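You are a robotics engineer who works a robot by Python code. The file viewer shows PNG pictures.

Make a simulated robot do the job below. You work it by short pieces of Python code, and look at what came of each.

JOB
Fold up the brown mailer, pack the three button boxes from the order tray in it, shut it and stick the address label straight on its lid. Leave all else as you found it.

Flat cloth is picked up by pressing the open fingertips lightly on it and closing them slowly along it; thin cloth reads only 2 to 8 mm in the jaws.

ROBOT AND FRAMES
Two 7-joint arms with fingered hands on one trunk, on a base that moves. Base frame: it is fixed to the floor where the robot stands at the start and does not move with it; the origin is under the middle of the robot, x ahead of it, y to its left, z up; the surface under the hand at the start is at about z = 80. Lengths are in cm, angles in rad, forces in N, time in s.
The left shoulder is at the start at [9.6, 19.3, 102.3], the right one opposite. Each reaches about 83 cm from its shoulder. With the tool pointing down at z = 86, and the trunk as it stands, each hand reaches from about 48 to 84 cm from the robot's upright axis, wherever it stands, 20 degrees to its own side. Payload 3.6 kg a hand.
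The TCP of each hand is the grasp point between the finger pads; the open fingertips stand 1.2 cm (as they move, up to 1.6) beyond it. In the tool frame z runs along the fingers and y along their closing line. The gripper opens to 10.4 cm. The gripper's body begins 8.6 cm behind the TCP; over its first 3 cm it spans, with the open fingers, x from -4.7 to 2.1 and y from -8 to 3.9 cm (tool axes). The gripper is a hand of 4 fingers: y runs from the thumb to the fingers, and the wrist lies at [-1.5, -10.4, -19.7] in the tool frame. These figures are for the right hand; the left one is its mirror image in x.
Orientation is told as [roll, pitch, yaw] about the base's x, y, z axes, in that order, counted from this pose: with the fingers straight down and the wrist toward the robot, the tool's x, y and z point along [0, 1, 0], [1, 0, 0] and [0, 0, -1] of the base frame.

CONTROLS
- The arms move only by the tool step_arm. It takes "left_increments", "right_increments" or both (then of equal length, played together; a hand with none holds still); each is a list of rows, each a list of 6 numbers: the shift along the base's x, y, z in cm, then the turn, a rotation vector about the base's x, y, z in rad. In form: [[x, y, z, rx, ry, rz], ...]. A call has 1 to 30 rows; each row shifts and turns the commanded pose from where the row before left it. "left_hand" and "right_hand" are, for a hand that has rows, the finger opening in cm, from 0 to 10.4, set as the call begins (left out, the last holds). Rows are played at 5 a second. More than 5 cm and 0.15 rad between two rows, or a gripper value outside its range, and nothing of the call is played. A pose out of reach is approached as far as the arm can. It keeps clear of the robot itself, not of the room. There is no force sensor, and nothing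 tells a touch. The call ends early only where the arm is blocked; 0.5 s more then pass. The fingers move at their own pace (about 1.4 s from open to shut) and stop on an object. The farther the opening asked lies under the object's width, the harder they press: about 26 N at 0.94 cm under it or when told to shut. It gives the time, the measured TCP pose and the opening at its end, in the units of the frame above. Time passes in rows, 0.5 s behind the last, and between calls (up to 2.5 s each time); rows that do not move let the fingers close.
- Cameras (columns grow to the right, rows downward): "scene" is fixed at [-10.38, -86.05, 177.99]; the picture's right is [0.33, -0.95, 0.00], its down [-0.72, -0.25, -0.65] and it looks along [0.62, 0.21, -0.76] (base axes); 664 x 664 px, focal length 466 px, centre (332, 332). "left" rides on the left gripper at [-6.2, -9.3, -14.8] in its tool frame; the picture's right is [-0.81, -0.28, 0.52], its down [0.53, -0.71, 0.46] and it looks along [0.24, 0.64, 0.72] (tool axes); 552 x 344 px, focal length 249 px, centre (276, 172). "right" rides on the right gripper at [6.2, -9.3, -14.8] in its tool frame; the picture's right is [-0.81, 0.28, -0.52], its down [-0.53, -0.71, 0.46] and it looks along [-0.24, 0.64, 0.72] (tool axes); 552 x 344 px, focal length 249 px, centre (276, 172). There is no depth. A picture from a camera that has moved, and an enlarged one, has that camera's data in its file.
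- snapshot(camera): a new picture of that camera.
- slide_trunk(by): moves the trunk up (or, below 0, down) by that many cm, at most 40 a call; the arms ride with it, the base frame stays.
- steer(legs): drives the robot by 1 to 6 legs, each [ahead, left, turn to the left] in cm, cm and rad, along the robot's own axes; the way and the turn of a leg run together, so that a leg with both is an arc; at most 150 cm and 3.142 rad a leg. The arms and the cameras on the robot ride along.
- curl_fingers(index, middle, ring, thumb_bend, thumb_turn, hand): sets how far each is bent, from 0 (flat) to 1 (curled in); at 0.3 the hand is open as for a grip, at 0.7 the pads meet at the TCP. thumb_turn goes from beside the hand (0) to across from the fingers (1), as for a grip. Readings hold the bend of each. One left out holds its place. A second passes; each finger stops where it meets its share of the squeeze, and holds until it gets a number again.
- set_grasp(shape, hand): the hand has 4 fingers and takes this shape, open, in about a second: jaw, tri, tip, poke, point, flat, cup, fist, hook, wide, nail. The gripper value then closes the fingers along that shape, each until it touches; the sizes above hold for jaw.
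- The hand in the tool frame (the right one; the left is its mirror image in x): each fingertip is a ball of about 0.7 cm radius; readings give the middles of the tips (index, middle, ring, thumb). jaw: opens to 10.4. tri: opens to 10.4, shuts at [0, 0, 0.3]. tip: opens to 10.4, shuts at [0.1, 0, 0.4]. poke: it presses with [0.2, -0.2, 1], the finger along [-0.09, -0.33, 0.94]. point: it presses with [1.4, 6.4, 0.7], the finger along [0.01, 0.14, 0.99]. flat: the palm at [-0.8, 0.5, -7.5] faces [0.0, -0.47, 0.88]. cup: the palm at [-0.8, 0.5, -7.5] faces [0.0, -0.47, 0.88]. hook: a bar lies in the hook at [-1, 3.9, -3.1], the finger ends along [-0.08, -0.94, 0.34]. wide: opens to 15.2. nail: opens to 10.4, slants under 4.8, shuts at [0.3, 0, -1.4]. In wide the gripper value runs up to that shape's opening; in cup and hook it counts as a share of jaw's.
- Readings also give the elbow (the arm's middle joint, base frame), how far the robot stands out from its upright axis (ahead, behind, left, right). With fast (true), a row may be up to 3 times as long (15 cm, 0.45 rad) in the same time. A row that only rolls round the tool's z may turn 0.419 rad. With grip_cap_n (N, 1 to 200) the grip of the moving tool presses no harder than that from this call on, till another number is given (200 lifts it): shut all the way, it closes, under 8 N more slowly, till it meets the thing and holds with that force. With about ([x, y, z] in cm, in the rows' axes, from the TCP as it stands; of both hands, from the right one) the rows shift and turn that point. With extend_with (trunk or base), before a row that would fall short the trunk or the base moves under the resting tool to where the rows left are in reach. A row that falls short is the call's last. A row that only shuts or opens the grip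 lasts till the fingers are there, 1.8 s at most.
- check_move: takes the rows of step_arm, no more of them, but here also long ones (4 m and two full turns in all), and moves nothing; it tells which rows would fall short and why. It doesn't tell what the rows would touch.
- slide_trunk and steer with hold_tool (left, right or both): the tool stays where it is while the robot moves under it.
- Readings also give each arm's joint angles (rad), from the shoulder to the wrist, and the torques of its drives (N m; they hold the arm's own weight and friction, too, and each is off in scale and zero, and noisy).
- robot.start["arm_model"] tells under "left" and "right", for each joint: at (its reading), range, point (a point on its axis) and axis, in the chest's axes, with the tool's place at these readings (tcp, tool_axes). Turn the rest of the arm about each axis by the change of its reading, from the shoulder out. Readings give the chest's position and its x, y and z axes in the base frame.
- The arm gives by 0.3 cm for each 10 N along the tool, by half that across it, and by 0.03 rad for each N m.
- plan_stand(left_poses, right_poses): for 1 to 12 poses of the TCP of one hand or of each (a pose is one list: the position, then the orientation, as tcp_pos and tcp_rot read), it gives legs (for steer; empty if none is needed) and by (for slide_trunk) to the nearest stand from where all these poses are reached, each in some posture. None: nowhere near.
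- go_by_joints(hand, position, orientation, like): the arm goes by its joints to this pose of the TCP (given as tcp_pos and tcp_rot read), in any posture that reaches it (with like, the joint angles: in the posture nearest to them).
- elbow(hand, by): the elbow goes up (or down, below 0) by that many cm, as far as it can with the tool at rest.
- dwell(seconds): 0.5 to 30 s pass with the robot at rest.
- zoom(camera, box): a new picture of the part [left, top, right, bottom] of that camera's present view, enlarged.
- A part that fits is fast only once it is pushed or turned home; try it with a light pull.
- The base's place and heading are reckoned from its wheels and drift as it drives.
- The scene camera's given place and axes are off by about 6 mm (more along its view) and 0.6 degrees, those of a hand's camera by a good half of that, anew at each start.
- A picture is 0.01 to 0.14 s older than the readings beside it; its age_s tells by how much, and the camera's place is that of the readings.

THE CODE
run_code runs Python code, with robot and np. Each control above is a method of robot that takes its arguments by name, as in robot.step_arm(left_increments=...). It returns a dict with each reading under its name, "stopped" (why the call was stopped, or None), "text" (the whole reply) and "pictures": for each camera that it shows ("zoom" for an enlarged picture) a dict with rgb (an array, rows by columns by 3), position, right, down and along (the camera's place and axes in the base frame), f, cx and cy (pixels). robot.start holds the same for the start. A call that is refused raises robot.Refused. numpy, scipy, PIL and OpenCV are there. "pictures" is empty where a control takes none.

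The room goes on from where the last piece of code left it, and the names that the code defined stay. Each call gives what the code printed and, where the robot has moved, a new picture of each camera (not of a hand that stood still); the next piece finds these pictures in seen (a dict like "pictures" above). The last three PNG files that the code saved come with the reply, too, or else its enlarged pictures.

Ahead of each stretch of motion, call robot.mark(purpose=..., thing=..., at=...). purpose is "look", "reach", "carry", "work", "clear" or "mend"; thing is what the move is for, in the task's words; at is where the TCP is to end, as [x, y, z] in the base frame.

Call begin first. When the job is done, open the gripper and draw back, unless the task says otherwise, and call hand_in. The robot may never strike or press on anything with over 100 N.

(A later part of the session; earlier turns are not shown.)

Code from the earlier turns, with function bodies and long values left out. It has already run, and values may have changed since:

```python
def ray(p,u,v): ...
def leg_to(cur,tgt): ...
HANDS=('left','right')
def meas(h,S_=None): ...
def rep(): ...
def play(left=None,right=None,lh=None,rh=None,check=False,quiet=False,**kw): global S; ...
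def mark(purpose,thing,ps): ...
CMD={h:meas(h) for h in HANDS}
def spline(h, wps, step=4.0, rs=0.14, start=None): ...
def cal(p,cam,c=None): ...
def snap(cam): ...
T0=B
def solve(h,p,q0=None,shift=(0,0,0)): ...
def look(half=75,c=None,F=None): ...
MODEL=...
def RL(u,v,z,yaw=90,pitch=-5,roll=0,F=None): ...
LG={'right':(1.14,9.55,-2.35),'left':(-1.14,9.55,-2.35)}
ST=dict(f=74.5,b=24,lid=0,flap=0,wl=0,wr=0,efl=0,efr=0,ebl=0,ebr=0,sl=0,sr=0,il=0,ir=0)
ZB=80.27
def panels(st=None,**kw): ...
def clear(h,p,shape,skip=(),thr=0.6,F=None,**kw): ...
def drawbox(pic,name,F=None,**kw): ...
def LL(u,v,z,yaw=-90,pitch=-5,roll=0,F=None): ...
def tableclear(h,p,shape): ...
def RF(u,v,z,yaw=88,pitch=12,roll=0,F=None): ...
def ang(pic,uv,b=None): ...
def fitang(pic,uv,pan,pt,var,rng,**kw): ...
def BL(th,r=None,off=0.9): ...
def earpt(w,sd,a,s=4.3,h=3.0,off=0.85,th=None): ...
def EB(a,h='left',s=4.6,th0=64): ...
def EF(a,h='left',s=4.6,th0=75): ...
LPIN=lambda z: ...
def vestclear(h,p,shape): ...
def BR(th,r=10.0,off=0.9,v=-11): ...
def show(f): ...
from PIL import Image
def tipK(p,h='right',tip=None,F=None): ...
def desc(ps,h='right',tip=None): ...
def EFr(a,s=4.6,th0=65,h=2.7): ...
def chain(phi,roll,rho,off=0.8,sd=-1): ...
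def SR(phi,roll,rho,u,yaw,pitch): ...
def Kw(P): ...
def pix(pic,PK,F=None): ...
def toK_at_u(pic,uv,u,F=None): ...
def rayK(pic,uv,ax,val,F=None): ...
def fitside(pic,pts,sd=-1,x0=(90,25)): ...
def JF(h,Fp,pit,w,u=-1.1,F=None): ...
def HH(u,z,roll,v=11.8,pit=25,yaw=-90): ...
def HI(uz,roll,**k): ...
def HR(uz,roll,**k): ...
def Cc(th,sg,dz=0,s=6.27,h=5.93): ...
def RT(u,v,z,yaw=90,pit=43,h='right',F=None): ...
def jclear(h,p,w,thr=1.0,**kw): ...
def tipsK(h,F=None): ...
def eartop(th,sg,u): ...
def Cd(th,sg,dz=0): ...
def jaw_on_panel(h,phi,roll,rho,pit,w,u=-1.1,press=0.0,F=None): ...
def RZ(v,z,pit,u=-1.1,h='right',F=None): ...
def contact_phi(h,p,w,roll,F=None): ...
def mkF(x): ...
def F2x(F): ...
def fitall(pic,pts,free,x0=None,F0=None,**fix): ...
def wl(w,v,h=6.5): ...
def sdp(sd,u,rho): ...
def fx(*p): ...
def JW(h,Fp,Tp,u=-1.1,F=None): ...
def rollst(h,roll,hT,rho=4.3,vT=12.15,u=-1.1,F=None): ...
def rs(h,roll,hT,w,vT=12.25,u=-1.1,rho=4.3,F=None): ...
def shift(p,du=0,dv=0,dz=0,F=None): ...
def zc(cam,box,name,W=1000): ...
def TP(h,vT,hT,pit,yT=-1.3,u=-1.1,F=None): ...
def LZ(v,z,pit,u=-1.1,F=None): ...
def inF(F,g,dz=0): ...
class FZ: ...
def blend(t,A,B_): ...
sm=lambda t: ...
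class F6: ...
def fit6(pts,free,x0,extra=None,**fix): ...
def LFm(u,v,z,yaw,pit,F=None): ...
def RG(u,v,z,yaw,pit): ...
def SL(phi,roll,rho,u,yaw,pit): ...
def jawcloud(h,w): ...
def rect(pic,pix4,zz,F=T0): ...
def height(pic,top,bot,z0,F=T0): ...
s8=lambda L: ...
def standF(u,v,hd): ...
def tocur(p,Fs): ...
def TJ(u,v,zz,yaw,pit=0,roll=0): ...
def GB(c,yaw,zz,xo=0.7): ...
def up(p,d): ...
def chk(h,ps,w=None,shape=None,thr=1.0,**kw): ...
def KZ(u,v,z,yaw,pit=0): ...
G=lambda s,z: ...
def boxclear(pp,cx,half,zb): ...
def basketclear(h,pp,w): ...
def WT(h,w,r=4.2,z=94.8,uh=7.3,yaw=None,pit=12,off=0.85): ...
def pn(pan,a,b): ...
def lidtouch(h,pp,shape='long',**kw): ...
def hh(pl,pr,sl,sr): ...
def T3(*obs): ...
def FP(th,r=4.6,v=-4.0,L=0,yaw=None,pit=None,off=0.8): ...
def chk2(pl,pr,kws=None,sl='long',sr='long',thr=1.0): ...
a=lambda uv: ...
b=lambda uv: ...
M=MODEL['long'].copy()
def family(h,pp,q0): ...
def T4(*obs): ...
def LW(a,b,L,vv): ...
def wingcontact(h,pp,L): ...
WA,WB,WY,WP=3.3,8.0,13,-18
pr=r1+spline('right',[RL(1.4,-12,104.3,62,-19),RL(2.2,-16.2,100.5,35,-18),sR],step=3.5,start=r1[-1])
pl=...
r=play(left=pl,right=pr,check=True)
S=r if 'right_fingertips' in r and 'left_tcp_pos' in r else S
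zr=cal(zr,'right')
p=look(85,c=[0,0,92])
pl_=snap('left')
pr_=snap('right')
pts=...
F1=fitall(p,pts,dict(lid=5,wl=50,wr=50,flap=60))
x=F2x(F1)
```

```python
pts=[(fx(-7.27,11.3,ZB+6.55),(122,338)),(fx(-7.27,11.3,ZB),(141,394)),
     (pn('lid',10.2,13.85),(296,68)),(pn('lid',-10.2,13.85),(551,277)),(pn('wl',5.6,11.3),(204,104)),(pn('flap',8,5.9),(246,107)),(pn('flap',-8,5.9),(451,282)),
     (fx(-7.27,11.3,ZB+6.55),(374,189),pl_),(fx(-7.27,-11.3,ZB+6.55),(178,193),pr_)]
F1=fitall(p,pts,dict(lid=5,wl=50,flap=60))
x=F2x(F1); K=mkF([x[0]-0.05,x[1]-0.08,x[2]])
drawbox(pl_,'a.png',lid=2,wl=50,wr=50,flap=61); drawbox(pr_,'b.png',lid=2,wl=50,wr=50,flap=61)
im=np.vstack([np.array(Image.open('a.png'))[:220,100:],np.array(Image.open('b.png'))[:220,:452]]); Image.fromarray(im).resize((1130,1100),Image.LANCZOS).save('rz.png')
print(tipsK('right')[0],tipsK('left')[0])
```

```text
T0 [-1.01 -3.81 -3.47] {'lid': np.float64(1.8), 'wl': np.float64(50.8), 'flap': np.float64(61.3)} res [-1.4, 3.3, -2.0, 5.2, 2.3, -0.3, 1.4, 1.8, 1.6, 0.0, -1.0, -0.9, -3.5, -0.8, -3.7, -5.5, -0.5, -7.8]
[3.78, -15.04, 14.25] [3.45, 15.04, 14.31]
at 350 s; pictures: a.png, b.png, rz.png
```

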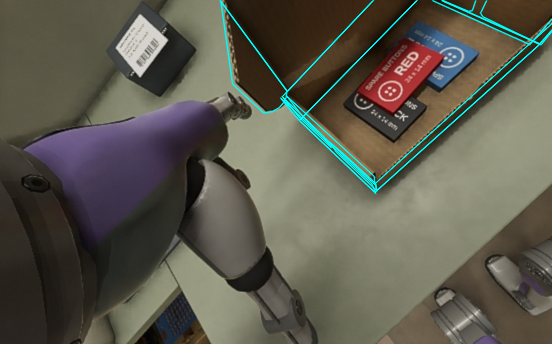

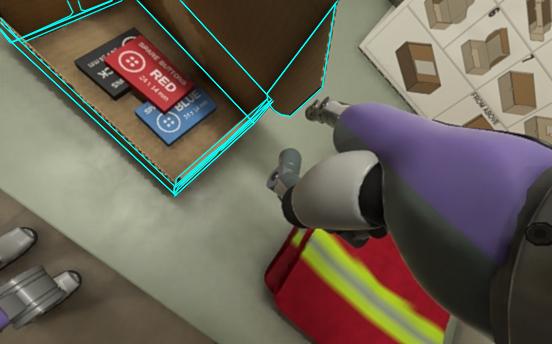

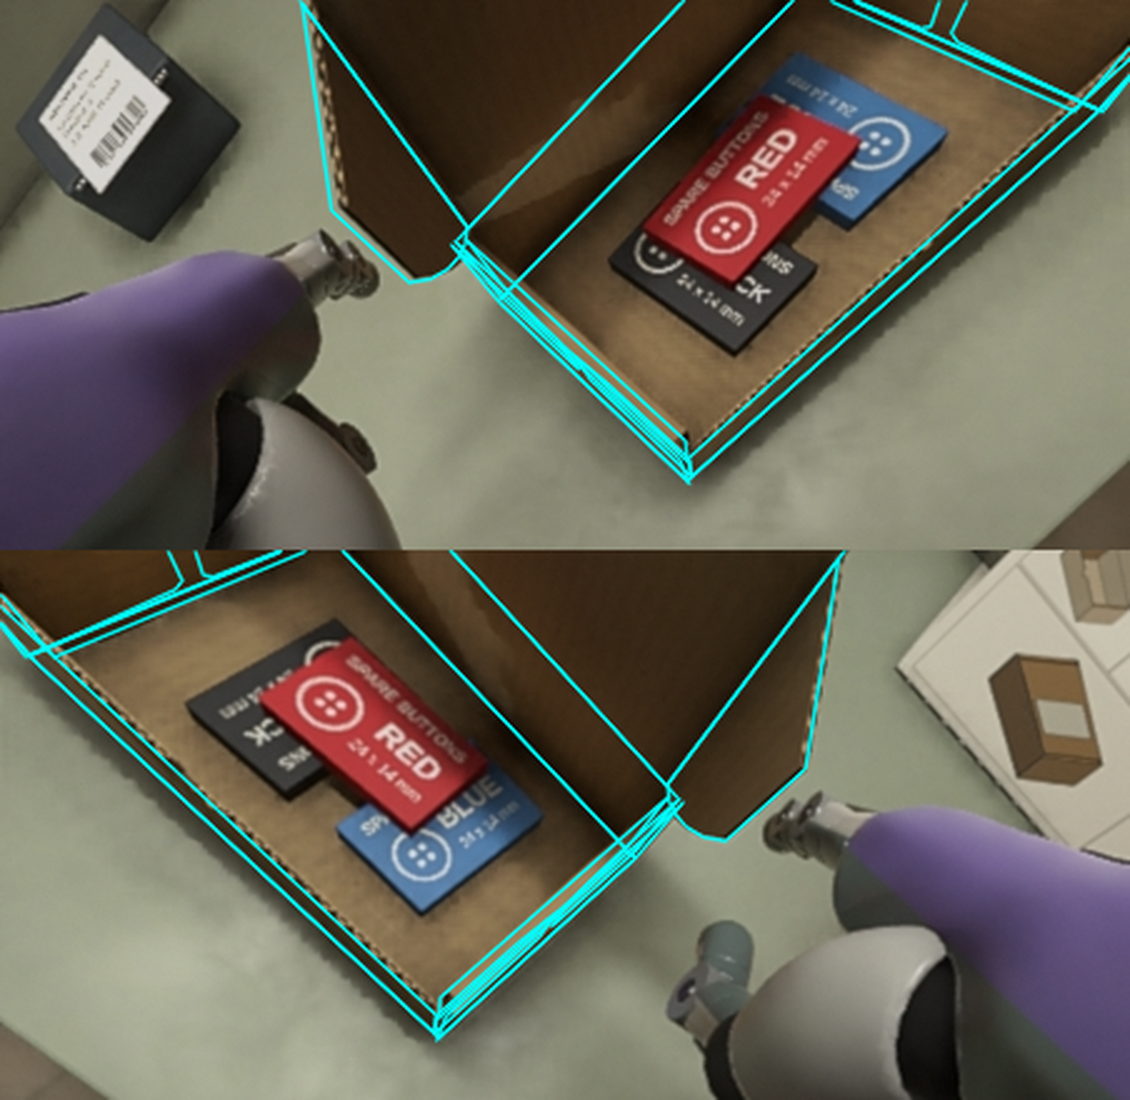

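```python
ST.update(lid=2,flap=61)
vs=[14.6,13.9,13.1,12.3,11.6,11.0,10.6]
pr=[RL(*LW(3.0,8.0,2+i*0.5,-v_),WY,WP) for i,v_ in enumerate(vs)]
pl=[LL(*LW(3.0,8.0,2+i*0.5,v_),-WY,WP) for i,v_ in enumerate(vs)]
mark('work','lid wings of the brown mailer',pr)
play(left=pl,right=pr)
p=look(85,c=[0,0,92])
print(tipsK('right')[0],tipsK('left')[0])
```

```text
t 352.3 stopped None
left fingers open 15.79 tcp [-5.68 10.28 95.18] err [-0.01 -0.06 -0.11] rerr [ 0.1  -0.04  0.41] elb [ -9.74  41.01 111.42]
   idx [ 3.77  6.37 94.73] thb [-11.94  12.66  97.91] tool [-1.14, 9.8, -2.71] [0.57, -7.19, -0.53] q [ 2.25  0.82 -1.34  2.3   1.5  -1.67  1.32]
right fingers open 5.23 tcp [ -7.35 -17.47  95.24] err [ 0.   -0.02 -0.05] rerr [-0.18 -0.27 -0.44] elb [-26.4  -42.89 110.84]
   idx [  2.53 -14.79  94.88] thb [ -3.94 -15.09  96.89] tool [1.09, 9.8, -2.77] [1.8, 3.06, -2.72] q [ 2.21  1.07 -1.31  2.26  1.52 -1.59  0.9 ]
[4.24, -10.66, 14.61] [4.2, 10.53, 14.46]
at 352 s; pictures: scene, right, left, z1.png
```

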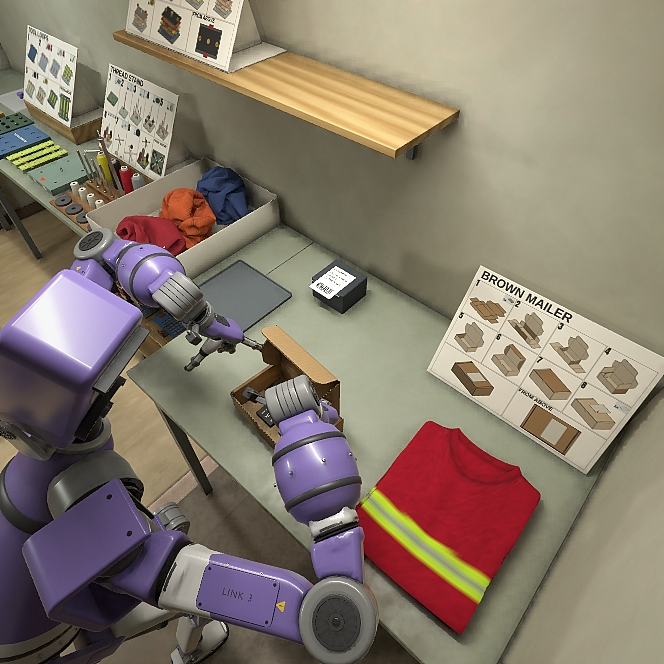

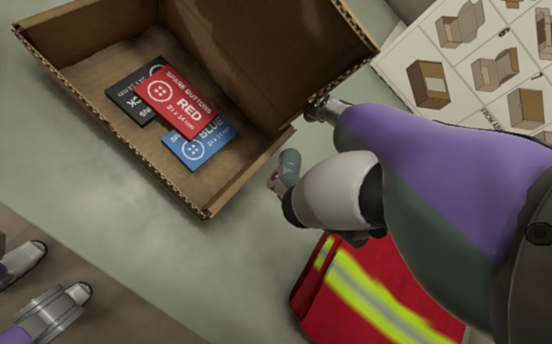

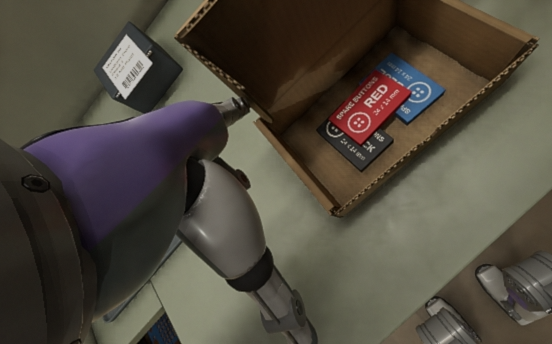

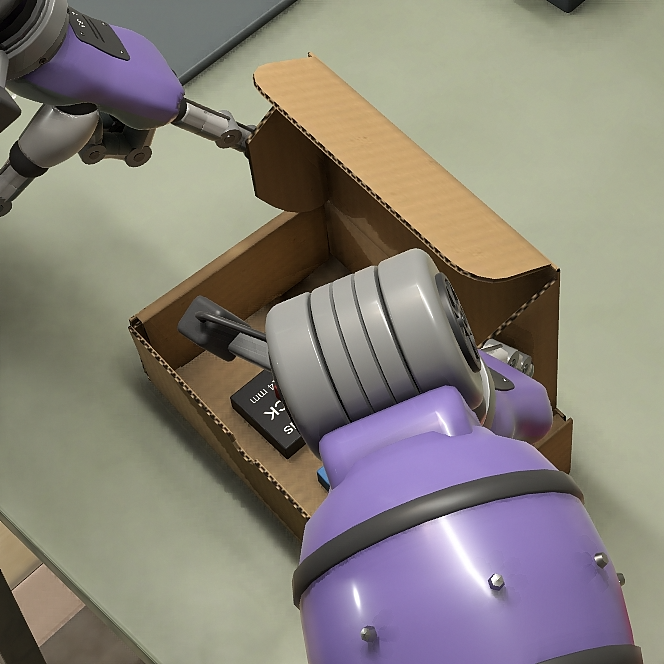

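```python
pl_=snap('left'); pr_=snap('right')
pts=[(fx(-7.27,11.3,ZB+6.55),(129,319)),(fx(-7.27,11.3,ZB),(148,376)),(fx(7.27,-11.3,ZB),(570,474)),(fx(7.27,-11.3,ZB+6.55),(572,420)),
     (pn('lid',10.2,13.85),(310,53)),(pn('lid',-10.2,13.85),(559,268)),(pn('wl',5.6,11.3),(249,144)),(pn('wl',5.6,6.2),(256,196)),(pn('flap',8,5.9),(260,91)),(pn('flap',-8,5.9),(461,271)),
     (fx(-7.27,11.3,ZB+6.55),(334,217),pl_),(fx(-7.27,-11.3,ZB+6.55),(206,222),pr_),(pn('wr',5.6,11.3),(310,99),pr_)]
F1=fitall(p,pts,dict(lid=5,wl=90,wr=90,flap=60))
x=F2x(F1); K=mkF([x[0]-0.05,x[1]-0.08,x[2]])
print(tipsK('right')[0],tipsK('left')[0])
zr,sc=zc('right',[220,20,400,170],'rz.png'); zl,scl=zc('left',[150,10,330,160],'lz.png')
```

```text
T0 [-0.42 -3.51 -5.02] {'lid': np.float64(1.6), 'wl': np.float64(97.5), 'wr': np.float64(95.9), 'flap': np.float64(61.0)} res [2.2, 4.2, 1.2, 5.4, -1.2, 2.3, -1.9, 0.2, 2.7, 1.2, 0.1, 1.3, -0.9, -2.6, 2.8, -0.1, -1.8, -0.9, -7.1, -2.8, -2.8, -1.9, 3.9, -5.3, 2.7, -2.0]
[3.96, -10.9, 14.61] [3.35, 10.29, 14.46]
at 353 s; pictures: rz.png, lz.png
```

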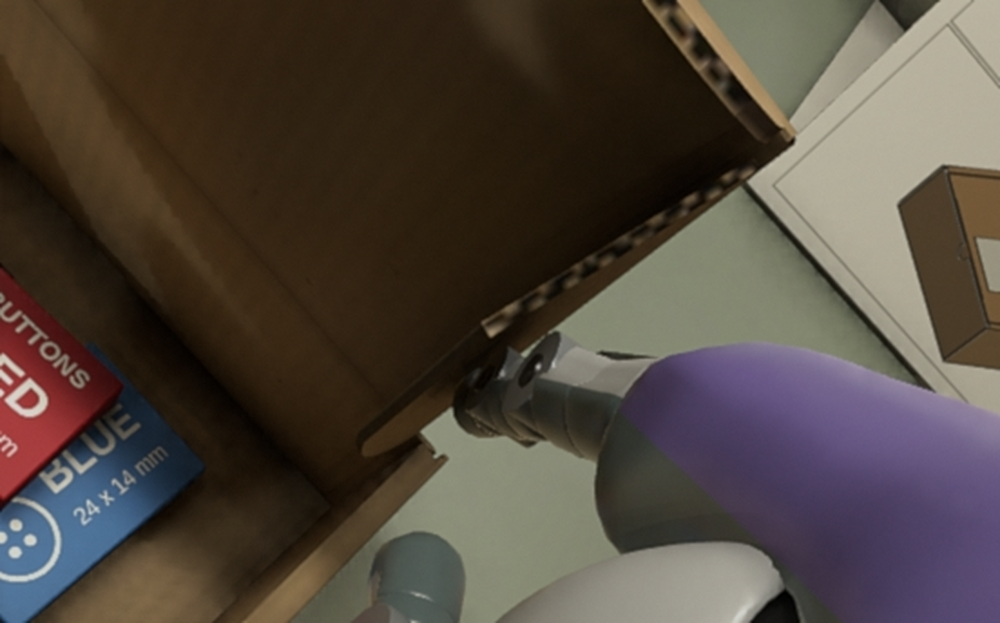

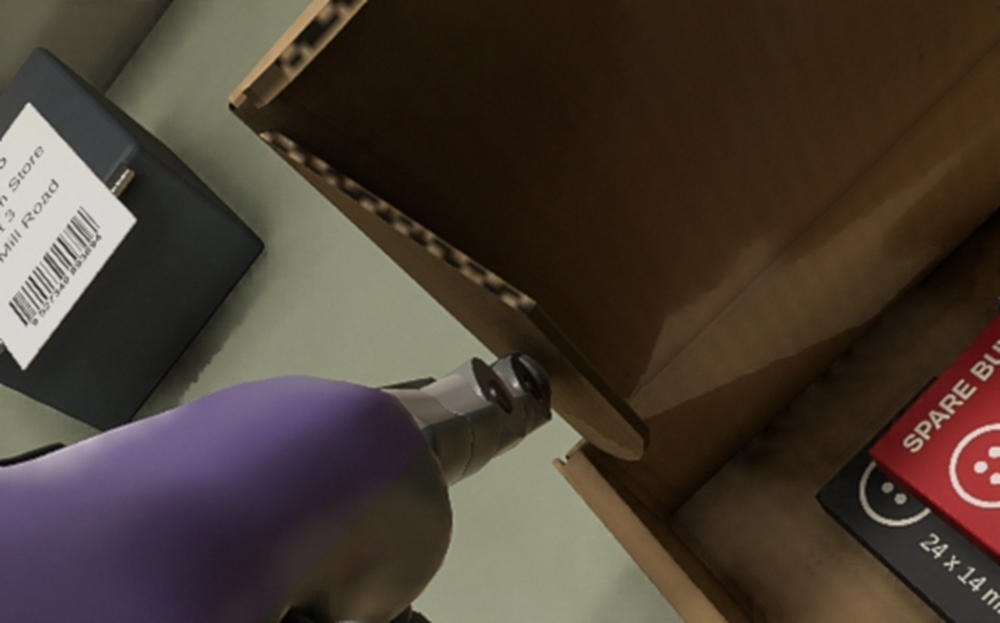

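```python
print(tipK(CMD['right'],'right',LG['right']),tipK(CMD['left'],'left',LG['left']))
v0=-0.25
Ls=[7,13,19,25,31,37,43,49,55,60]
def DG(h,L,a0,b0,vv=10.85):
    s=min(1,(L-2)/18); k=1-0.055*s
    yw=13+27*min(1,(L-2)/55); sg=-1 if h=='right' else 1
    return (RL if h=='right' else LL)(*LW(a0*k,b0*k,L,v0+sg*vv),-sg*yw,WP)
pr=[DG('right',L,3.55,8.0) for L in Ls]; pl=[DG('left',L,4.0,8.0) for L in Ls]
chk2(pl,pr,[dict(lid=L-3,wl=92,wr=92) for L in Ls],sl='span',thr=0.6)
```

```text
[  3.56 -10.85  94.57] [ 2.99 10.35 94.57]
0 [ 3. 11. 94.] 0.0 111 {'wl': (-0.4, 49)} | [  3. -11.  94.] 0.0 110 {'wr': (0.1, 52)} 13.6
1 [ 2. 11. 94.] 0.0 110 {'wl': (-0.4, 49)} | [  2. -11.  94.] 0.0 109 {'wr': (0.1, 52)} 15.2
2 [ 1. 11. 93.] 0.0 110 {'wl': (-0.4, 49)} | [  2. -11.  93.] 0.0 109 {'wr': (0.1, 52)} 16.9
3 [ 1. 11. 92.] 0.0 109 {'wl': (-0.4, 49)} | [  1. -11.  92.] 0.0 109 {'wr': (0.1, 52)} 18.5
4 [ 0. 11. 91.] 0.0 109 {'wl': (-0.4, 49)} | [  1. -11.  92.] 0.0 108 {'wr': (0.0, 52)} 20.0
5 [-0. 11. 91.] 0.0 108 {'wl': (-0.4, 49)} | [  0. -11.  91.] 0.0 108 {'wr': (0.0, 52)} 19.9
6 [-1. 11. 90.] 0.0 108 {'wl': (-0.5, 49)} | [ -0. -11.  90.] 0.0 108 {'wr': (0.0, 52)} 19.9
7 [-1. 11. 89.] 0.0 107 {'wl': (-0.5, 49)} | [ -1. -11.  89.] 0.0 108 {'wr': (0.0, 52)} 19.9
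8 [-1. 11. 88.] 0.0 107 {'wl': (-0.5, 49)} | [ -1. -11.  89.] 0.0 107 {'wr': (0.0, 52)} 19.9
9 [-1. 11. 87.] 0.0 107 {'wl': (-0.5, 49), 'sl': (0.2, 49), 'il': (-0.1, 49)} | [ -1. -11.  88.] 0.0 107 {'wr': (0.0, 52), 'sr': (0.3, 52), 'ir': (0.3, 52)} 19.9
[ 2.06  1.07 -1.39  2.4   1.4  -1.41  0.68] [ 2.04  1.27 -1.36  2.3   1.51 -1.35  0.29]
at 353 s; pictures: none, as the robot has not moved
```

```python
mark('work','lid of the brown mailer',pr[:6])
play(left=pl[:6],right=pr[:6])
p=look(85,c=[0,0,90])
print(tipsK('right')[0],tipsK('left')[0])
```

```text
t 354.4 stopped None
left fingers open 15.61 tcp [-6.99 13.45 91.43] err [ 0.06 -0.13 -0.02] rerr [-0.04 -0.34 -0.02] elb [-13.2   45.55 109.1 ]
   idx [ 0.4   6.83 90.84] thb [-12.25  17.99  94.08] tool [-1.15, 9.56, -2.44] [0.68, -7.4, -0.42] q [ 2.14  1.   -1.36  2.4   1.45 -1.51  0.92]
right fingers open 5.55 tcp [ -9.65 -19.81  91.63] err [-0.02  0.05 -0.06] rerr [ 0.   -0.14 -0.04] elb [-30.89 -44.6  108.48]
   idx [ -0.46 -14.72  91.41] thb [ -7.02 -16.59  93.28] tool [0.71, 10.05, -3.01] [1.8, 3.06, -2.72] q [ 2.1   1.22 -1.31  2.32  1.52 -1.45  0.53]
[0.99, -11.09, 11.14] [-0.05, 10.45, 10.57]
at 355 s; pictures: scene, right, left, z1.png
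```

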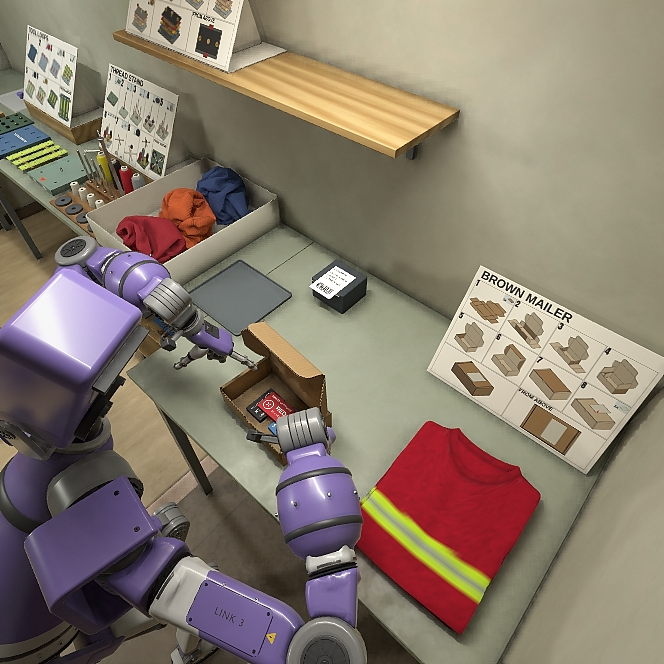

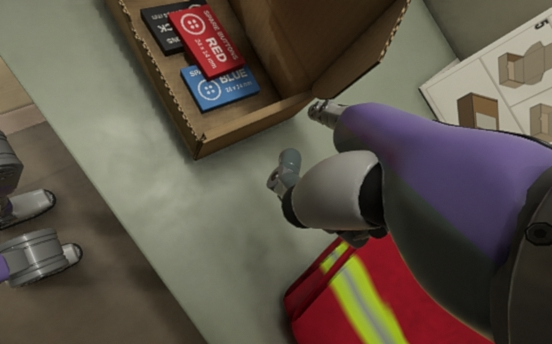

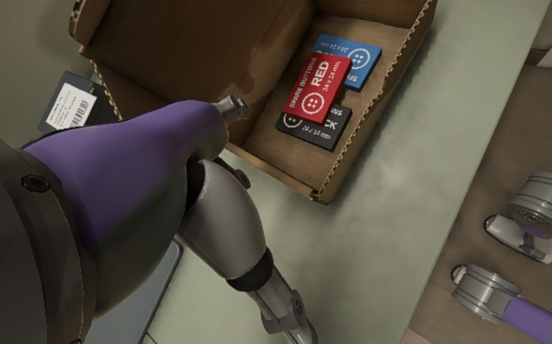

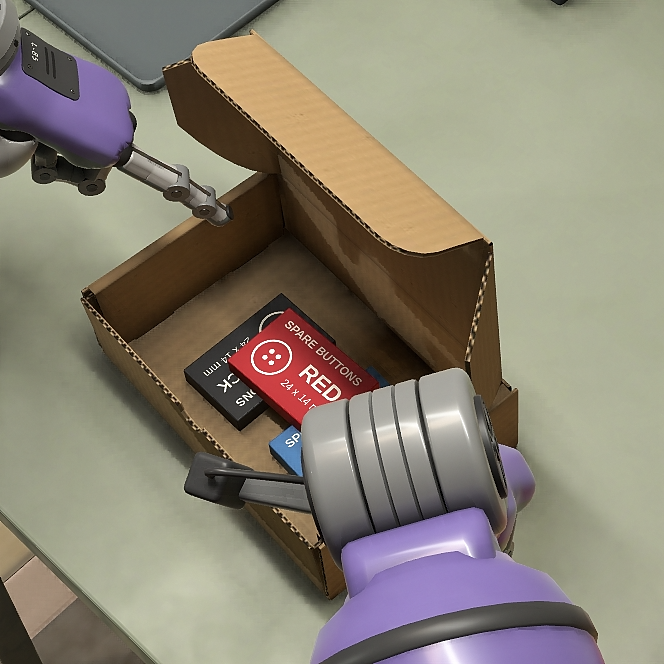

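```python
pl_=snap('left'); pr_=snap('right')
pts=[(fx(-7.27,11.3,ZB+6.55),(81,291)),(fx(-7.27,11.3,ZB),(101,347)),(fx(7.27,-11.3,ZB),(517,446)),(fx(7.27,-11.3,ZB+6.55),(518,391)),(fx(-7.27,-11.3,ZB),(331,600)),
     (pn('lid',10.2,13.85),(252,32)),(pn('lid',-10.2,13.85),(492,242)),(pn('wl',5.6,11.3),(164,67)),(pn('wl',5.6,6.2),(178,124)),(pn('flap',8,5.9),(198,70)),(pn('flap',-8,5.9),(396,248)),(pn('wr',5.6,11.3),(468,368)),
     (fx(-7.27,11.3,ZB),(330,204),pl_),(fx(-7.27,-11.3,ZB),(196,159),pr_)]
F1=fitall(p,pts,dict(lid=5,wl=50,wr=50,flap=60))
x=F2x(F1); K=mkF([x[0]-0.05,x[1]-0.08,x[2]])
print(tipsK('right'),tipsK('left'))
print({k:S[k] for k in S if 'base' in k or 'trunk' in k or 'chest' in k})
```

```text
T0 [-1.03 -0.6  -4.99] {'lid': np.float64(4.1), 'wl': np.float64(51.6), 'wr': np.float64(56.5), 'flap': np.float64(59.5)} res [3.3, 3.7, 2.7, 6.2, 1.1, 0.3, -0.6, -1.3, -0.3, 2.0, 2.0, 0.7, 1.2, 2.6, 0.9, 2.0, 2.9, -1.9, -1.5, -0.8, -9.8, -3.5, 1.2, -6.4, -3.0, 2.1, -1.9, 1.2]
[[1.84, -13.93, 11.14], [-5.51, -19.99, 17.0], [-4.71, -21.44, 17.66], [-4.54, -16.37, 13.01]] [[0.82, 7.61, 10.57], [-5.76, 13.89, 16.81], [-5.07, 15.2, 17.44], [-12.76, 17.63, 13.81]]
{'trunk travel left (down, up)': [-31.5, 22.1], 'chest position': [6.74, -33.91, 109.73], 'chest axes': [[0.7162, -0.4289, -0.5506], [0.5138, 0.8579, 0.0], [0.4724, -0.2829, 0.8348]]}
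at 355 s; pictures: none, as the robot has not moved
```

```python
ST.update(lid=4,flap=60,wl=52,wr=56)
x_,y_,hd=S['robot x, y, heading']; cur=T0.l((x_,y_,0)); print(cur,np.degrees(hd-T0.yaw))
def CL(h,L,vv,a0=-0.6,b0=7.8,psi=6,pit=0):
    sg=-1 if h=='right' else 1
    return (RL if h=='right' else LL)(*LW(a0,b0,L,sg*vv),-sg*psi,pit)
kx=F2x(K)
for D in (53,55,57,59):
    hdn=kx[2]; Fs=standF(kx[0]-D*np.cos(np.radians(hdn)),kx[1]-D*np.sin(np.radians(hdn)),hdn)
    out=[]
    for L,vv,pit in ((4,15.5,0),(4,10.6,0),(40,10.6,0),(75,10.6,0),(75,10.6,-10)):
        for h in ('left','right'):
            q,e,el=solve(h,tocur(CL(h,L,vv,pit=pit),Fs),np.array(S[h+'_joint angles'])); out.append((round(e,1),round(q[3],2)))
    o2=[]
    for nm,h,pp in (('back',"left",LL(8.2,0,85,-92,-15)),('back2',"left",LL(8.3,0,85,-20,-45)),('tuck','right',RL(-8.4,-1,ZB+10.6,45,0)),('tuck2','right',RL(-7.65,-1,ZB+7.5,45,0)),('label','left',TJ(32.5,15.7,87.2,0,60))):
        q,e,el=solve(h,tocur(pp,Fs)); o2.append((nm,round(e,1),round(q[3],2)))
    print(D,[(float(a_),float(b_)) for a_,b_ in out]); print('   ',[(n_,float(a_),float(b_)) for n_,a_,b_ in o2])
```

```text
[-46.01   5.52   0.  ] -7.604952533245852
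53 [(0.0, 2.18), (0.0, 2.18), (0.0, 2.17), (0.0, 2.17), (0.0, 2.35), (0.0, 2.35), (0.0, 2.46), (0.0, 2.46), (0.0, 2.34), (0.0, 2.34)]
    [('back', 0.0, 0.92), ('back2', 0.0, 1.06), ('tuck', 0.3, 2.49), ('tuck2', 0.0, 2.48), ('label', 0.0, 0.71)]
55 [(0.0, 2.1), (0.0, 2.1), (0.0, 2.09), (0.0, 2.09), (0.0, 2.28), (0.0, 2.28), (0.0, 2.39), (0.0, 2.39), (0.0, 2.26), (0.0, 2.26)]
    [('back', 0.0, 0.7), ('back2', 0.0, 0.89), ('tuck', 0.0, 2.44), ('tuck2', 0.0, 2.4), ('label', 0.0, 0.34)]
57 [(0.0, 2.02), (0.0, 2.02), (0.0, 2.01), (0.0, 2.01), (0.0, 2.2), (0.0, 2.2), (0.0, 2.31), (0.0, 2.32), (0.0, 2.19), (0.0, 2.19)]
    [('back', 0.1, 0.19), ('back2', 0.0, 0.67), ('tuck', 0.0, 2.36), ('tuck2', 0.0, 2.33), ('label', 3.1, 0.37)]
59 [(0.0, 1.93), (0.0, 1.93), (0.0, 1.92), (0.0, 1.93), (0.0, 2.12), (0.0, 2.12), (0.0, 2.24), (0.0, 2.24), (0.0, 2.11), (0.0, 2.11)]
    [('back', 1.7, 0.43), ('back2', 0.2, 0.19), ('tuck', 0.0, 2.29), ('tuck2', 0.0, 2.25), ('label', 4.5, 0.38)]
at 355 s; pictures: none, as the robot has not moved
```

```python
D=54.5; hdn=kx[2]
Fs=standF(kx[0]-D*np.cos(np.radians(hdn)),kx[1]-D*np.sin(np.radians(hdn)),hdn)
leg=leg_to([x_,y_,hd],[*Fs.w((0,0,0))[:2],Fs.yaw]); print(leg)
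robot.mark(purpose='mend',thing='lid wings of the brown mailer',at=[float(t) for t in CL('right',4,15.5)[0]])
S=robot.curl_fingers(thumb_bend=0.68,thumb_turn=1.0,hand='right')
S=robot.curl_fingers(thumb_bend=0.62,thumb_turn=1.0,hand='left')
S=robot.steer(legs=[leg])
for h in HANDS: CMD[h]=meas(h)
rep(); print(S['left_bend'],S['right_bend'])
x_,y_,hd=S['robot x, y, heading']; print(T0.l((x_,y_,0)),np.degrees(hd-T0.yaw))
p=look(85,c=[0,0,90])
print(tipsK('right'),tipsK('left'))
```

```text
[-9.148554748302479, -2.48214808330205, 0.04565902475200484]
t 358.6 stopped None
left fingers open 10.35 tcp [-16.81  13.66  91.43] err [0. 0. 0.] rerr [0. 0. 0.] elb [-23.98  44.98 109.15]
   idx [-9.14  7.39 90.82] thb [-18.33  14.58  91.74] tool [-1.15, 9.56, -2.44] [-0.05, -1.78, 0.25] q [ 2.14  0.99 -1.36  2.4   1.45 -1.51  0.92]
right fingers open 9.07 tcp [-17.9  -19.67  91.75] err [0. 0. 0.] rerr [0. 0. 0.] elb [-37.67 -45.34 108.39]
   idx [ -9.62 -14.05  91.16] thb [-18.47 -19.73  91.89] tool [1.11, 9.64, -2.51] [0.21, -0.55, 0.03] q [ 2.1   1.22 -1.31  2.32  1.52 -1.45  0.54]
[0.0, 1.0, 1.0, 0.63, 1.0] [0.0, 1.0, 1.0, 0.73, 0.99]
[-55.59   3.71   0.  ] -5.026642455157146
[[-7.34, -14.06, 10.89], [-13.73, -20.49, 17.12], [-12.86, -21.89, 17.79], [-15.66, -20.49, 11.62]] [[-8.73, 7.33, 10.55], [-15.57, 13.3, 16.81], [-14.94, 14.65, 17.44], [-18.51, 13.7, 11.47]]
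at 359 s; pictures: scene, right, left, z1.png
```

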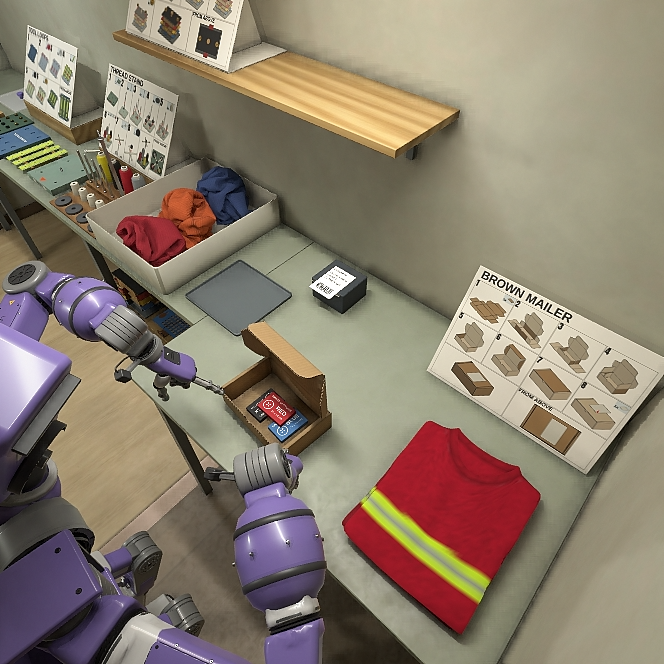

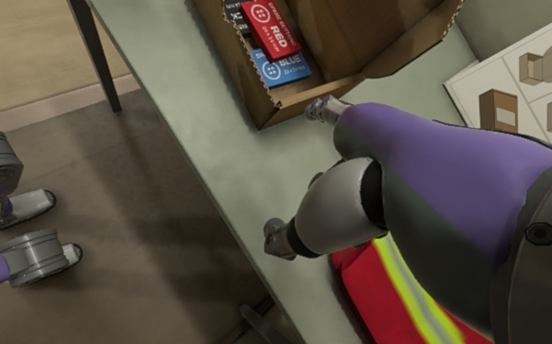

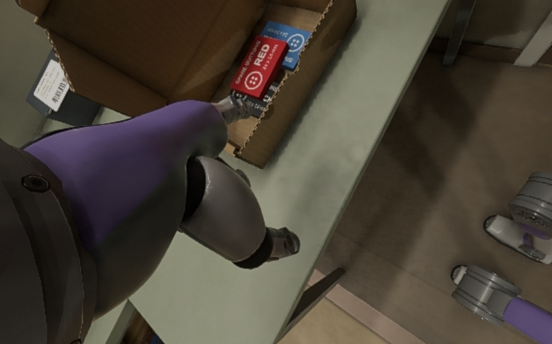

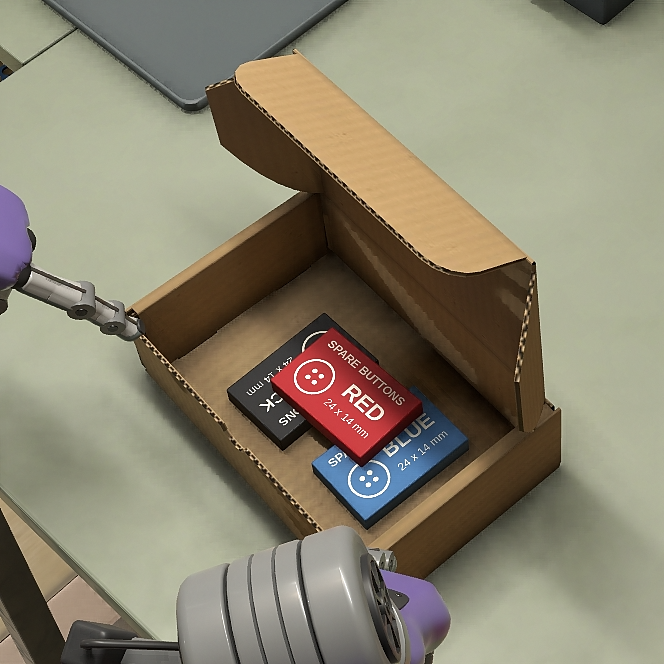

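```python
J=jawcloud('left',1.0); MODEL['lt']=np.vstack([M[:34],J[-7:],M[44:]])
sR=CL('right',4,15.6); sL=CL('left',4,15.6)
pl=spline('left',[LL(-4.5,13.5,93,-20,-10),LL(2,16.2,94.4,-10,-3),sL],step=3.5)
pr=spline('right',[RL(0,-16,93.8,14,-6),sR],step=3.0)
chk2(pl,pr,sl='lt',sr='lt',thr=1.2)
mark('reach','lid wings of the brown mailer',pr)
play(left=pl,right=pr)
p=look(85,c=[0,0,92])
print(tipsK('right')[0],tipsK('left')[0])
```

```text
0 [-7. 11. 92.] 0.0 108 {} | [ -5. -15.  92.] 0.0 108 {} 23.9
1 [-5. 13. 93.] 0.0 108 {} | [ -3. -15.  93.] 0.0 108 {} 25.0
2 [-2. 15. 94.] 0.0 108 {} | [ -0. -16.  94.] 0.0 108 {} 24.5
3 [ 2. 16. 94.] 0.0 108 {} | [  2. -16.  94.] 0.0 108 {} 23.2
4 [ 5. 16. 95.] 0.0 108 {} | [  5. -16.  94.] 0.0 107 {} 21.6
5 [ 8. 16. 95.] 0.0 107 {} | [  8. -16.  95.] 0.0 107 {} 19.1
[ 2.08  1.03 -1.37  2.12  1.07 -1.35  1.01] [ 2.07  1.01 -1.35  2.12  1.06 -1.37  1.02]
t 360.2 stopped None
left fingers open 10.35 tcp [-1.32 17.28 92.1 ] err [ 0.02  0.14 -0.14] rerr [0.2  0.14 0.  ] elb [-24.54  45.55 107.56]
   idx [ 7.86 14.33 94.51] thb [-3.07 17.58 91.86] tool [-1.15, 9.56, -2.44] [-0.05, -1.78, 0.25] q [ 2.08  1.02 -1.36  2.12  1.07 -1.36  1.01]
right fingers open 9.07 tcp [ -4.36 -18.27  92.21] err [ 0.05 -0.08 -0.03] rerr [ 0.34  0.01 -0.14] elb [-32.43 -42.66 107.62]
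   idx [  5.26 -17.02  94.73] thb [ -4.91 -18.06  92.18] tool [1.11, 9.64, -2.51] [0.21, -0.55, 0.03] q [ 2.07  1.02 -1.36  2.12  1.07 -1.36  1.02]
[7.74, -15.73, 14.46] [7.6, 15.73, 14.24]
at 360 s; pictures: scene, right, left, z1.png
```

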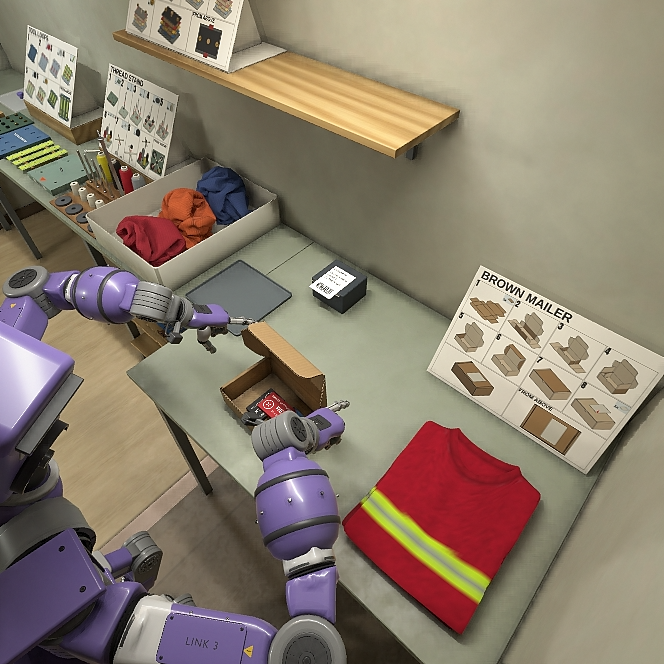

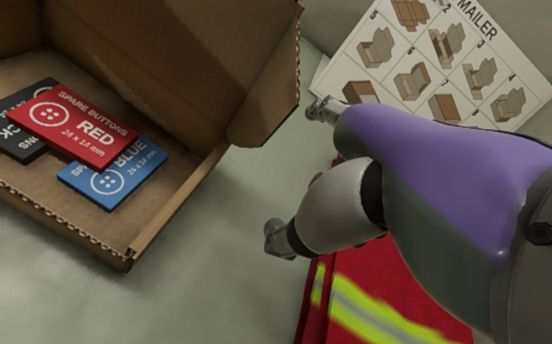

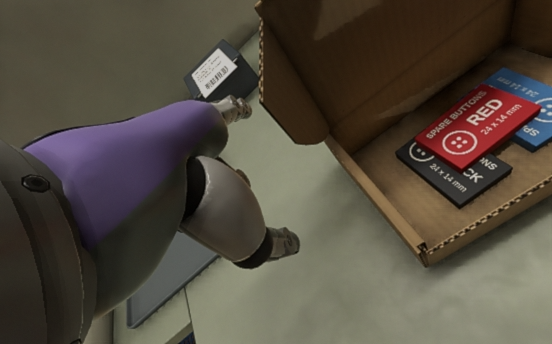

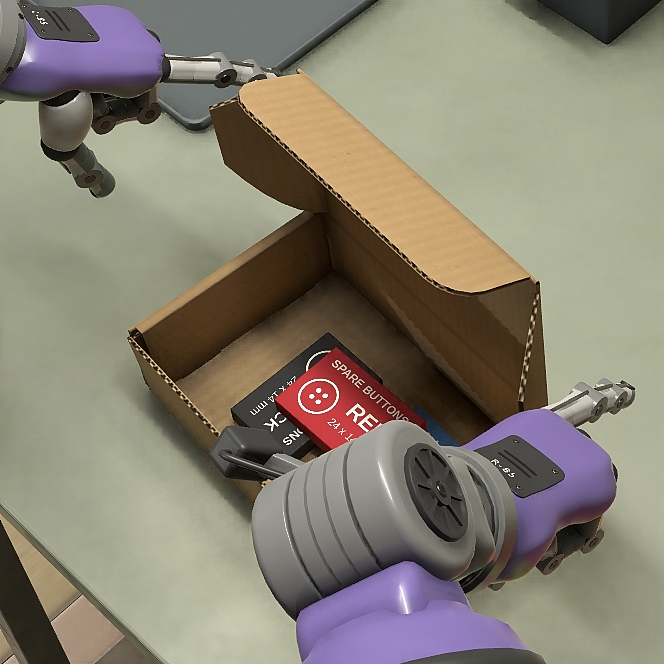

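```python
zr,sc=zc('right',[0,40,320,290],'rz.png'); zr=cal(zr,'right')
zl,scl=zc('left',[232,40,552,290],'lz.png'); zl=cal(zl,'left')
print(sc,scl,zr['rgb'].shape)
```

```text
1.8115942028985508 1.8115942028985508 (344, 552, 3)
at 360 s; pictures: rz.png, lz.png
```

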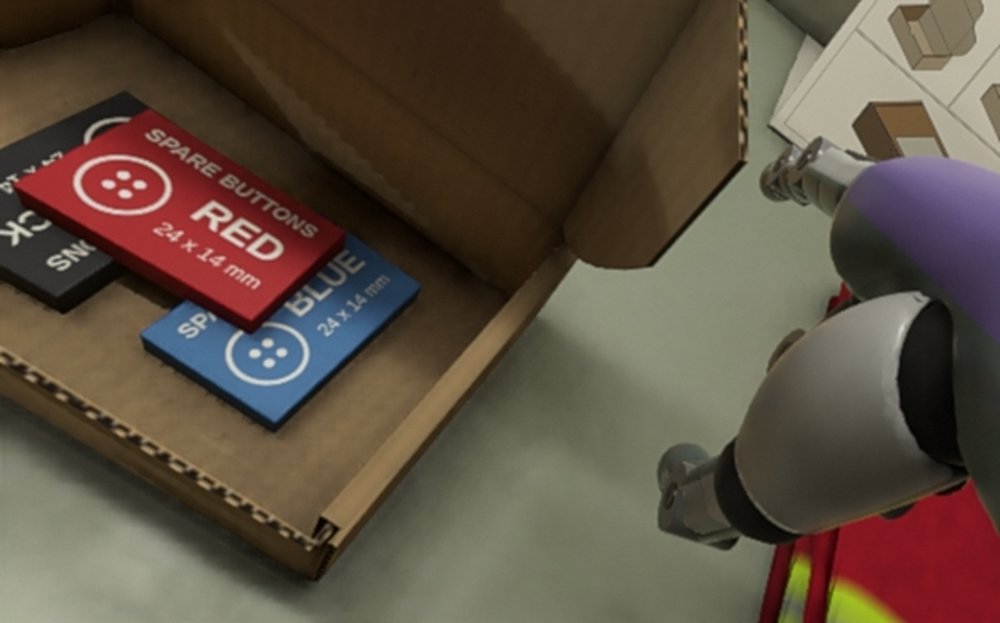

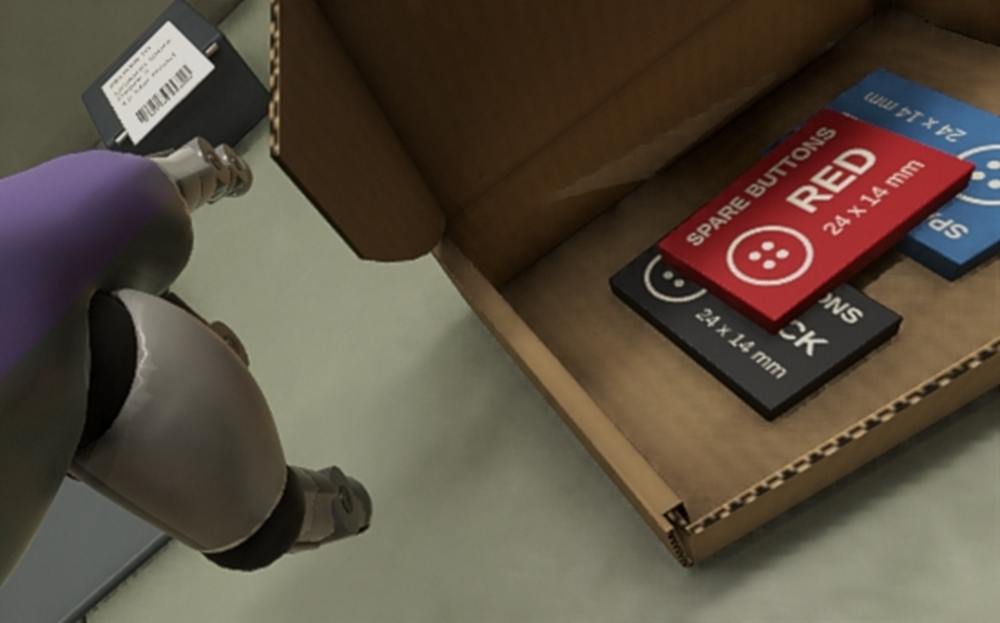

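```python
a=lambda uv:(np.array(uv)/sc,zr); b=lambda uv:(np.array(uv)/scl,zl)
for (ur,ul,us) in (((15,186),(776,320),(276,397)),((250,321),(975,164),(366,478)),((150,109),(658,246),(335,347))):
    X=T4(a(ur),b(ul)); print('   scene',np.round(rayK(p,us,2,82.94,K),2))
pts=[(fx(-7.27,-11.3,ZB),*a((317,581))),(fx(-7.27,11.3,ZB),*b((691,567))),(fx(7.0,-10.55,ZB+0.1),*a((506,294))),(fx(7.0,10.55,ZB+0.1),*b((500,288))),
     (pn('wr',5.6,6.2),*a((744,160))),(pn('wl',5.6,6.2),*b((274,155)))]
F1=fitall(zr,pts,dict(wl=52,wr=52),lid=4); print(F2x(K))
for uv in ((650,266),(600,267),(575,255),(565,235)):
    o,ex,ey,_=panels(lid=4,wr=53)['wr']; O,dd=ray(zr,*(np.array(uv)/sc)); O=K.l(O); dd=K.R.T@dd; n_=np.cross(ex,ey); X=O+dd*((o-O)@n_)/(dd@n_); print(np.round([(X-o)@ex,(X-o)@ey],2))
```

```text
[-2.59  3.8  82.91] [0.02 0.02]
   scene [-2.44  4.15 82.94]
[-1.94 -4.03 82.86] [0.01 0.01]
   scene [-1.92 -3.95 82.94]
[ 2.52  4.28 82.89] [0.07 0.07]
   scene [ 2.44  4.55 82.94]
T0 [-1.09 -0.78 -4.96] {'wl': np.float64(-38.5), 'wr': np.float64(-39.0)} res [-0.9, 1.4, 1.8, 1.5, 7.5, 7.7, -6.3, 6.0, 5.3, -1.6, -9.7, -2.7]
[np.float64(-1.0804092598224457), np.float64(-0.6796450246205625), np.float64(-4.988883118272614)]
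[5.78 6.33]
[3.83 2.93]
[2.07 0.88]
[0.62 0.1 ]
at 360 s; pictures: none, as the robot has not moved
```

```python
K=mkF([-1.09,-0.78,-4.96])
steps=[(15.0,-1.5),(14.2,-1.55),(13.4,-1.3),(12.6,-1.0),(11.9,-0.8),(11.3,-0.65),(10.85,-0.6),(10.5,-0.6)]
pr=[CL('right',4,v_,a0=a_,b0=8.1,pit=min(8,4*(i+1))) for i,(v_,a_) in enumerate(steps)]
pl=[CL('left',4,v_,a0=a_,b0=8.1,pit=min(8,4*(i+1))) for i,(v_,a_) in enumerate(steps)]
for pp in pr: print(wingcontact('right',pp,4))
print(clear('right',pr[-1],'lt',thr=1.0,wr=84),clear('left',pl[-1],'lt',thr=1.0,wl=84),hh(pl[-1],pr[-1],'lt','lt'))
mark('work','lid wings of the brown mailer',pr)
play(left=pl,right=pr)
p=look(85,c=[0,0,92])
print(tipsK('right')[0],tipsK('left')[0])
```

```text
(37.5, 5.5, [-0.13, 0.99, -0.01], 5.6, 10.7)
(48.0, 6.2, [-0.15, 0.99, -0.01], 5.6, 10.6)
(58.0, 6.6, [-0.11, 0.99, -0.0], 5.6, 10.8)
(67.0, 6.7, [-0.09, 1.0, -0.0], 5.6, 10.8)
(74.5, 6.7, [-0.14, 0.99, -0.01], 5.6, 10.8)
(81.0, 6.7, [-0.12, 0.99, -0.01], 5.6, 10.8)
(125.0, 0.5, [-0.15, 0.99, -0.01], 0.1, 8.3)
(125.0, 0.7, [0.05, 1.0, 0.0], 0.3, 8.4)
{'lid': (-0.5, 48), 'wr': (-0.5, 48)} {'lid': (-0.5, 48), 'wl': (-0.5, 48)} 9.3
t 362.2 stopped None
left fingers open 9.97 tcp [-1.29 11.99 91.37] err [0.1  0.11 0.14] rerr [-0.35 -0.31  0.74] elb [-22.5   43.49 106.37]
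   idx [ 7.3   9.54 94.98] thb [-3.   12.24 90.86] tool [-0.9, 9.32, -2.27] [-0.05, -1.78, 0.25] q [ 2.02  0.92 -1.39  2.21  0.81 -1.38  1.23]
right fingers open 9.28 tcp [ -3.73 -13.3   91.14] err [-0.16 -0.1  -0.09] rerr [ 0.45  0.21 -0.79] elb [-29.57 -40.5  105.84]
   idx [  5.54 -12.13  95.26] thb [ -4.27 -13.09  91.04] tool [1.16, 9.75, -2.82] [0.21, -0.55, 0.03] q [ 2.    0.91 -1.38  2.21  0.81 -1.39  1.23]
[7.59, -10.73, 14.99] [7.47, 11.01, 14.71]
at 362 s; pictures: scene, right, left, z1.png
```

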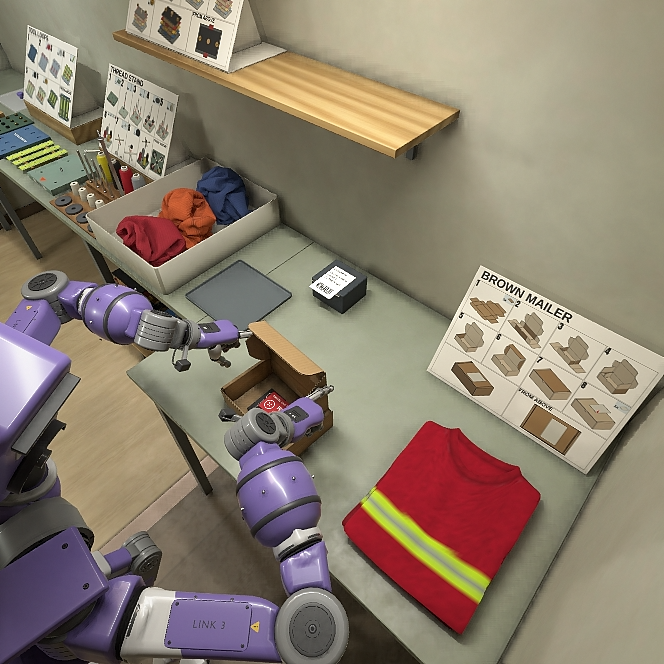

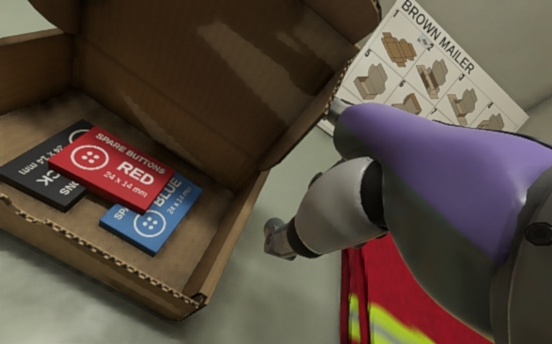

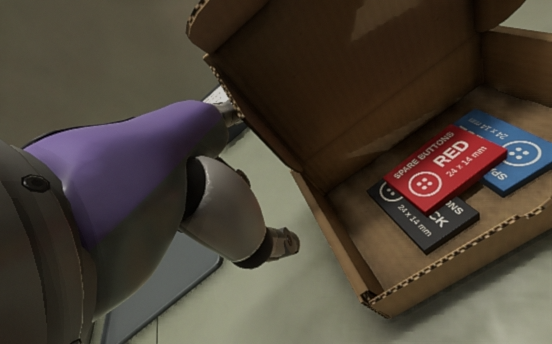

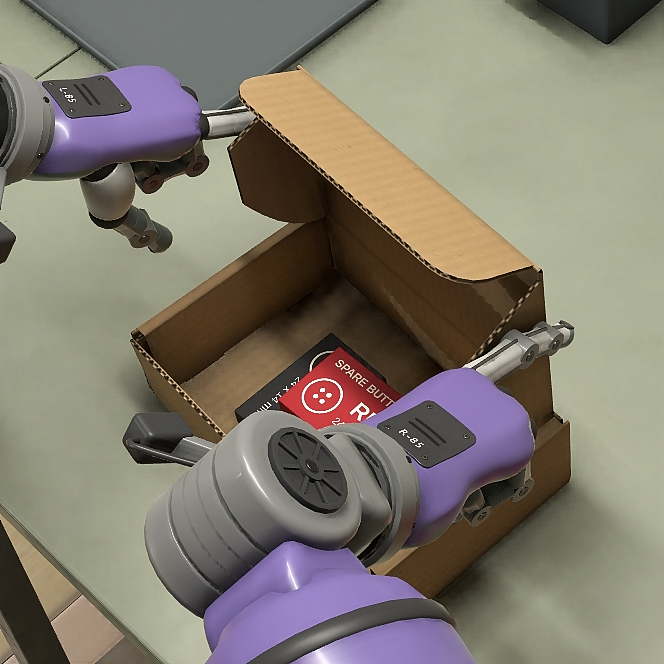

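```python
pl_=snap('left'); pr_=snap('right')
pts=[(fx(-7.27,11.3,ZB+6.55),(131,331)),(fx(7.27,-11.3,ZB),(570,481)),(fx(7.27,-11.3,ZB+6.55),(570,424)),
     (pn('lid',10.2,13.85),(301,65)),(pn('lid',-10.2,13.85),(541,269)),(pn('wl',5.6,11.3),(229,149)),(pn('wl',5.6,6.2),(242,202)),(pn('flap',8,5.9),(247,103)),(pn('flap',-8,5.9),(444,277)),(pn('wr',5.6,11.3),(468,362)),
     (fx(-7.27,11.3,ZB),(388,319),pl_),(fx(-7.27,-11.3,ZB),(180,321),pr_),(pn('wl',5.6,11.3),(205,56),pl_),(pn('wr',5.6,11.3),(359,49),pr_)]
F1=fitall(p,pts,dict(lid=5,wl=85,wr=85,flap=60))
print(tipsK('right',F1)[0],tipsK('left',F1)[0])
```

```text
T0 [-1.24 -0.41 -3.19] {'lid': np.float64(-2.5), 'wl': np.float64(95.2), 'wr': np.float64(90.7), 'flap': np.float64(74.0)} res [-7.2, 8.9, -7.9, -1.2, -8.8, -1.0, 9.8, -6.1, 17.2, -7.8, 13.9, -7.5, 8.2, -2.1, 7.1, 4.6, 5.9, -1.7, 10.8, -13.7, 0.6, 11.4, -10.4, 1.9, 29.0, 49.2, -38.2, 48.7]
[7.42, -11.32, 14.99] [7.97, 10.42, 14.71]
at 364 s; pictures: none, as the robot has not moved
```

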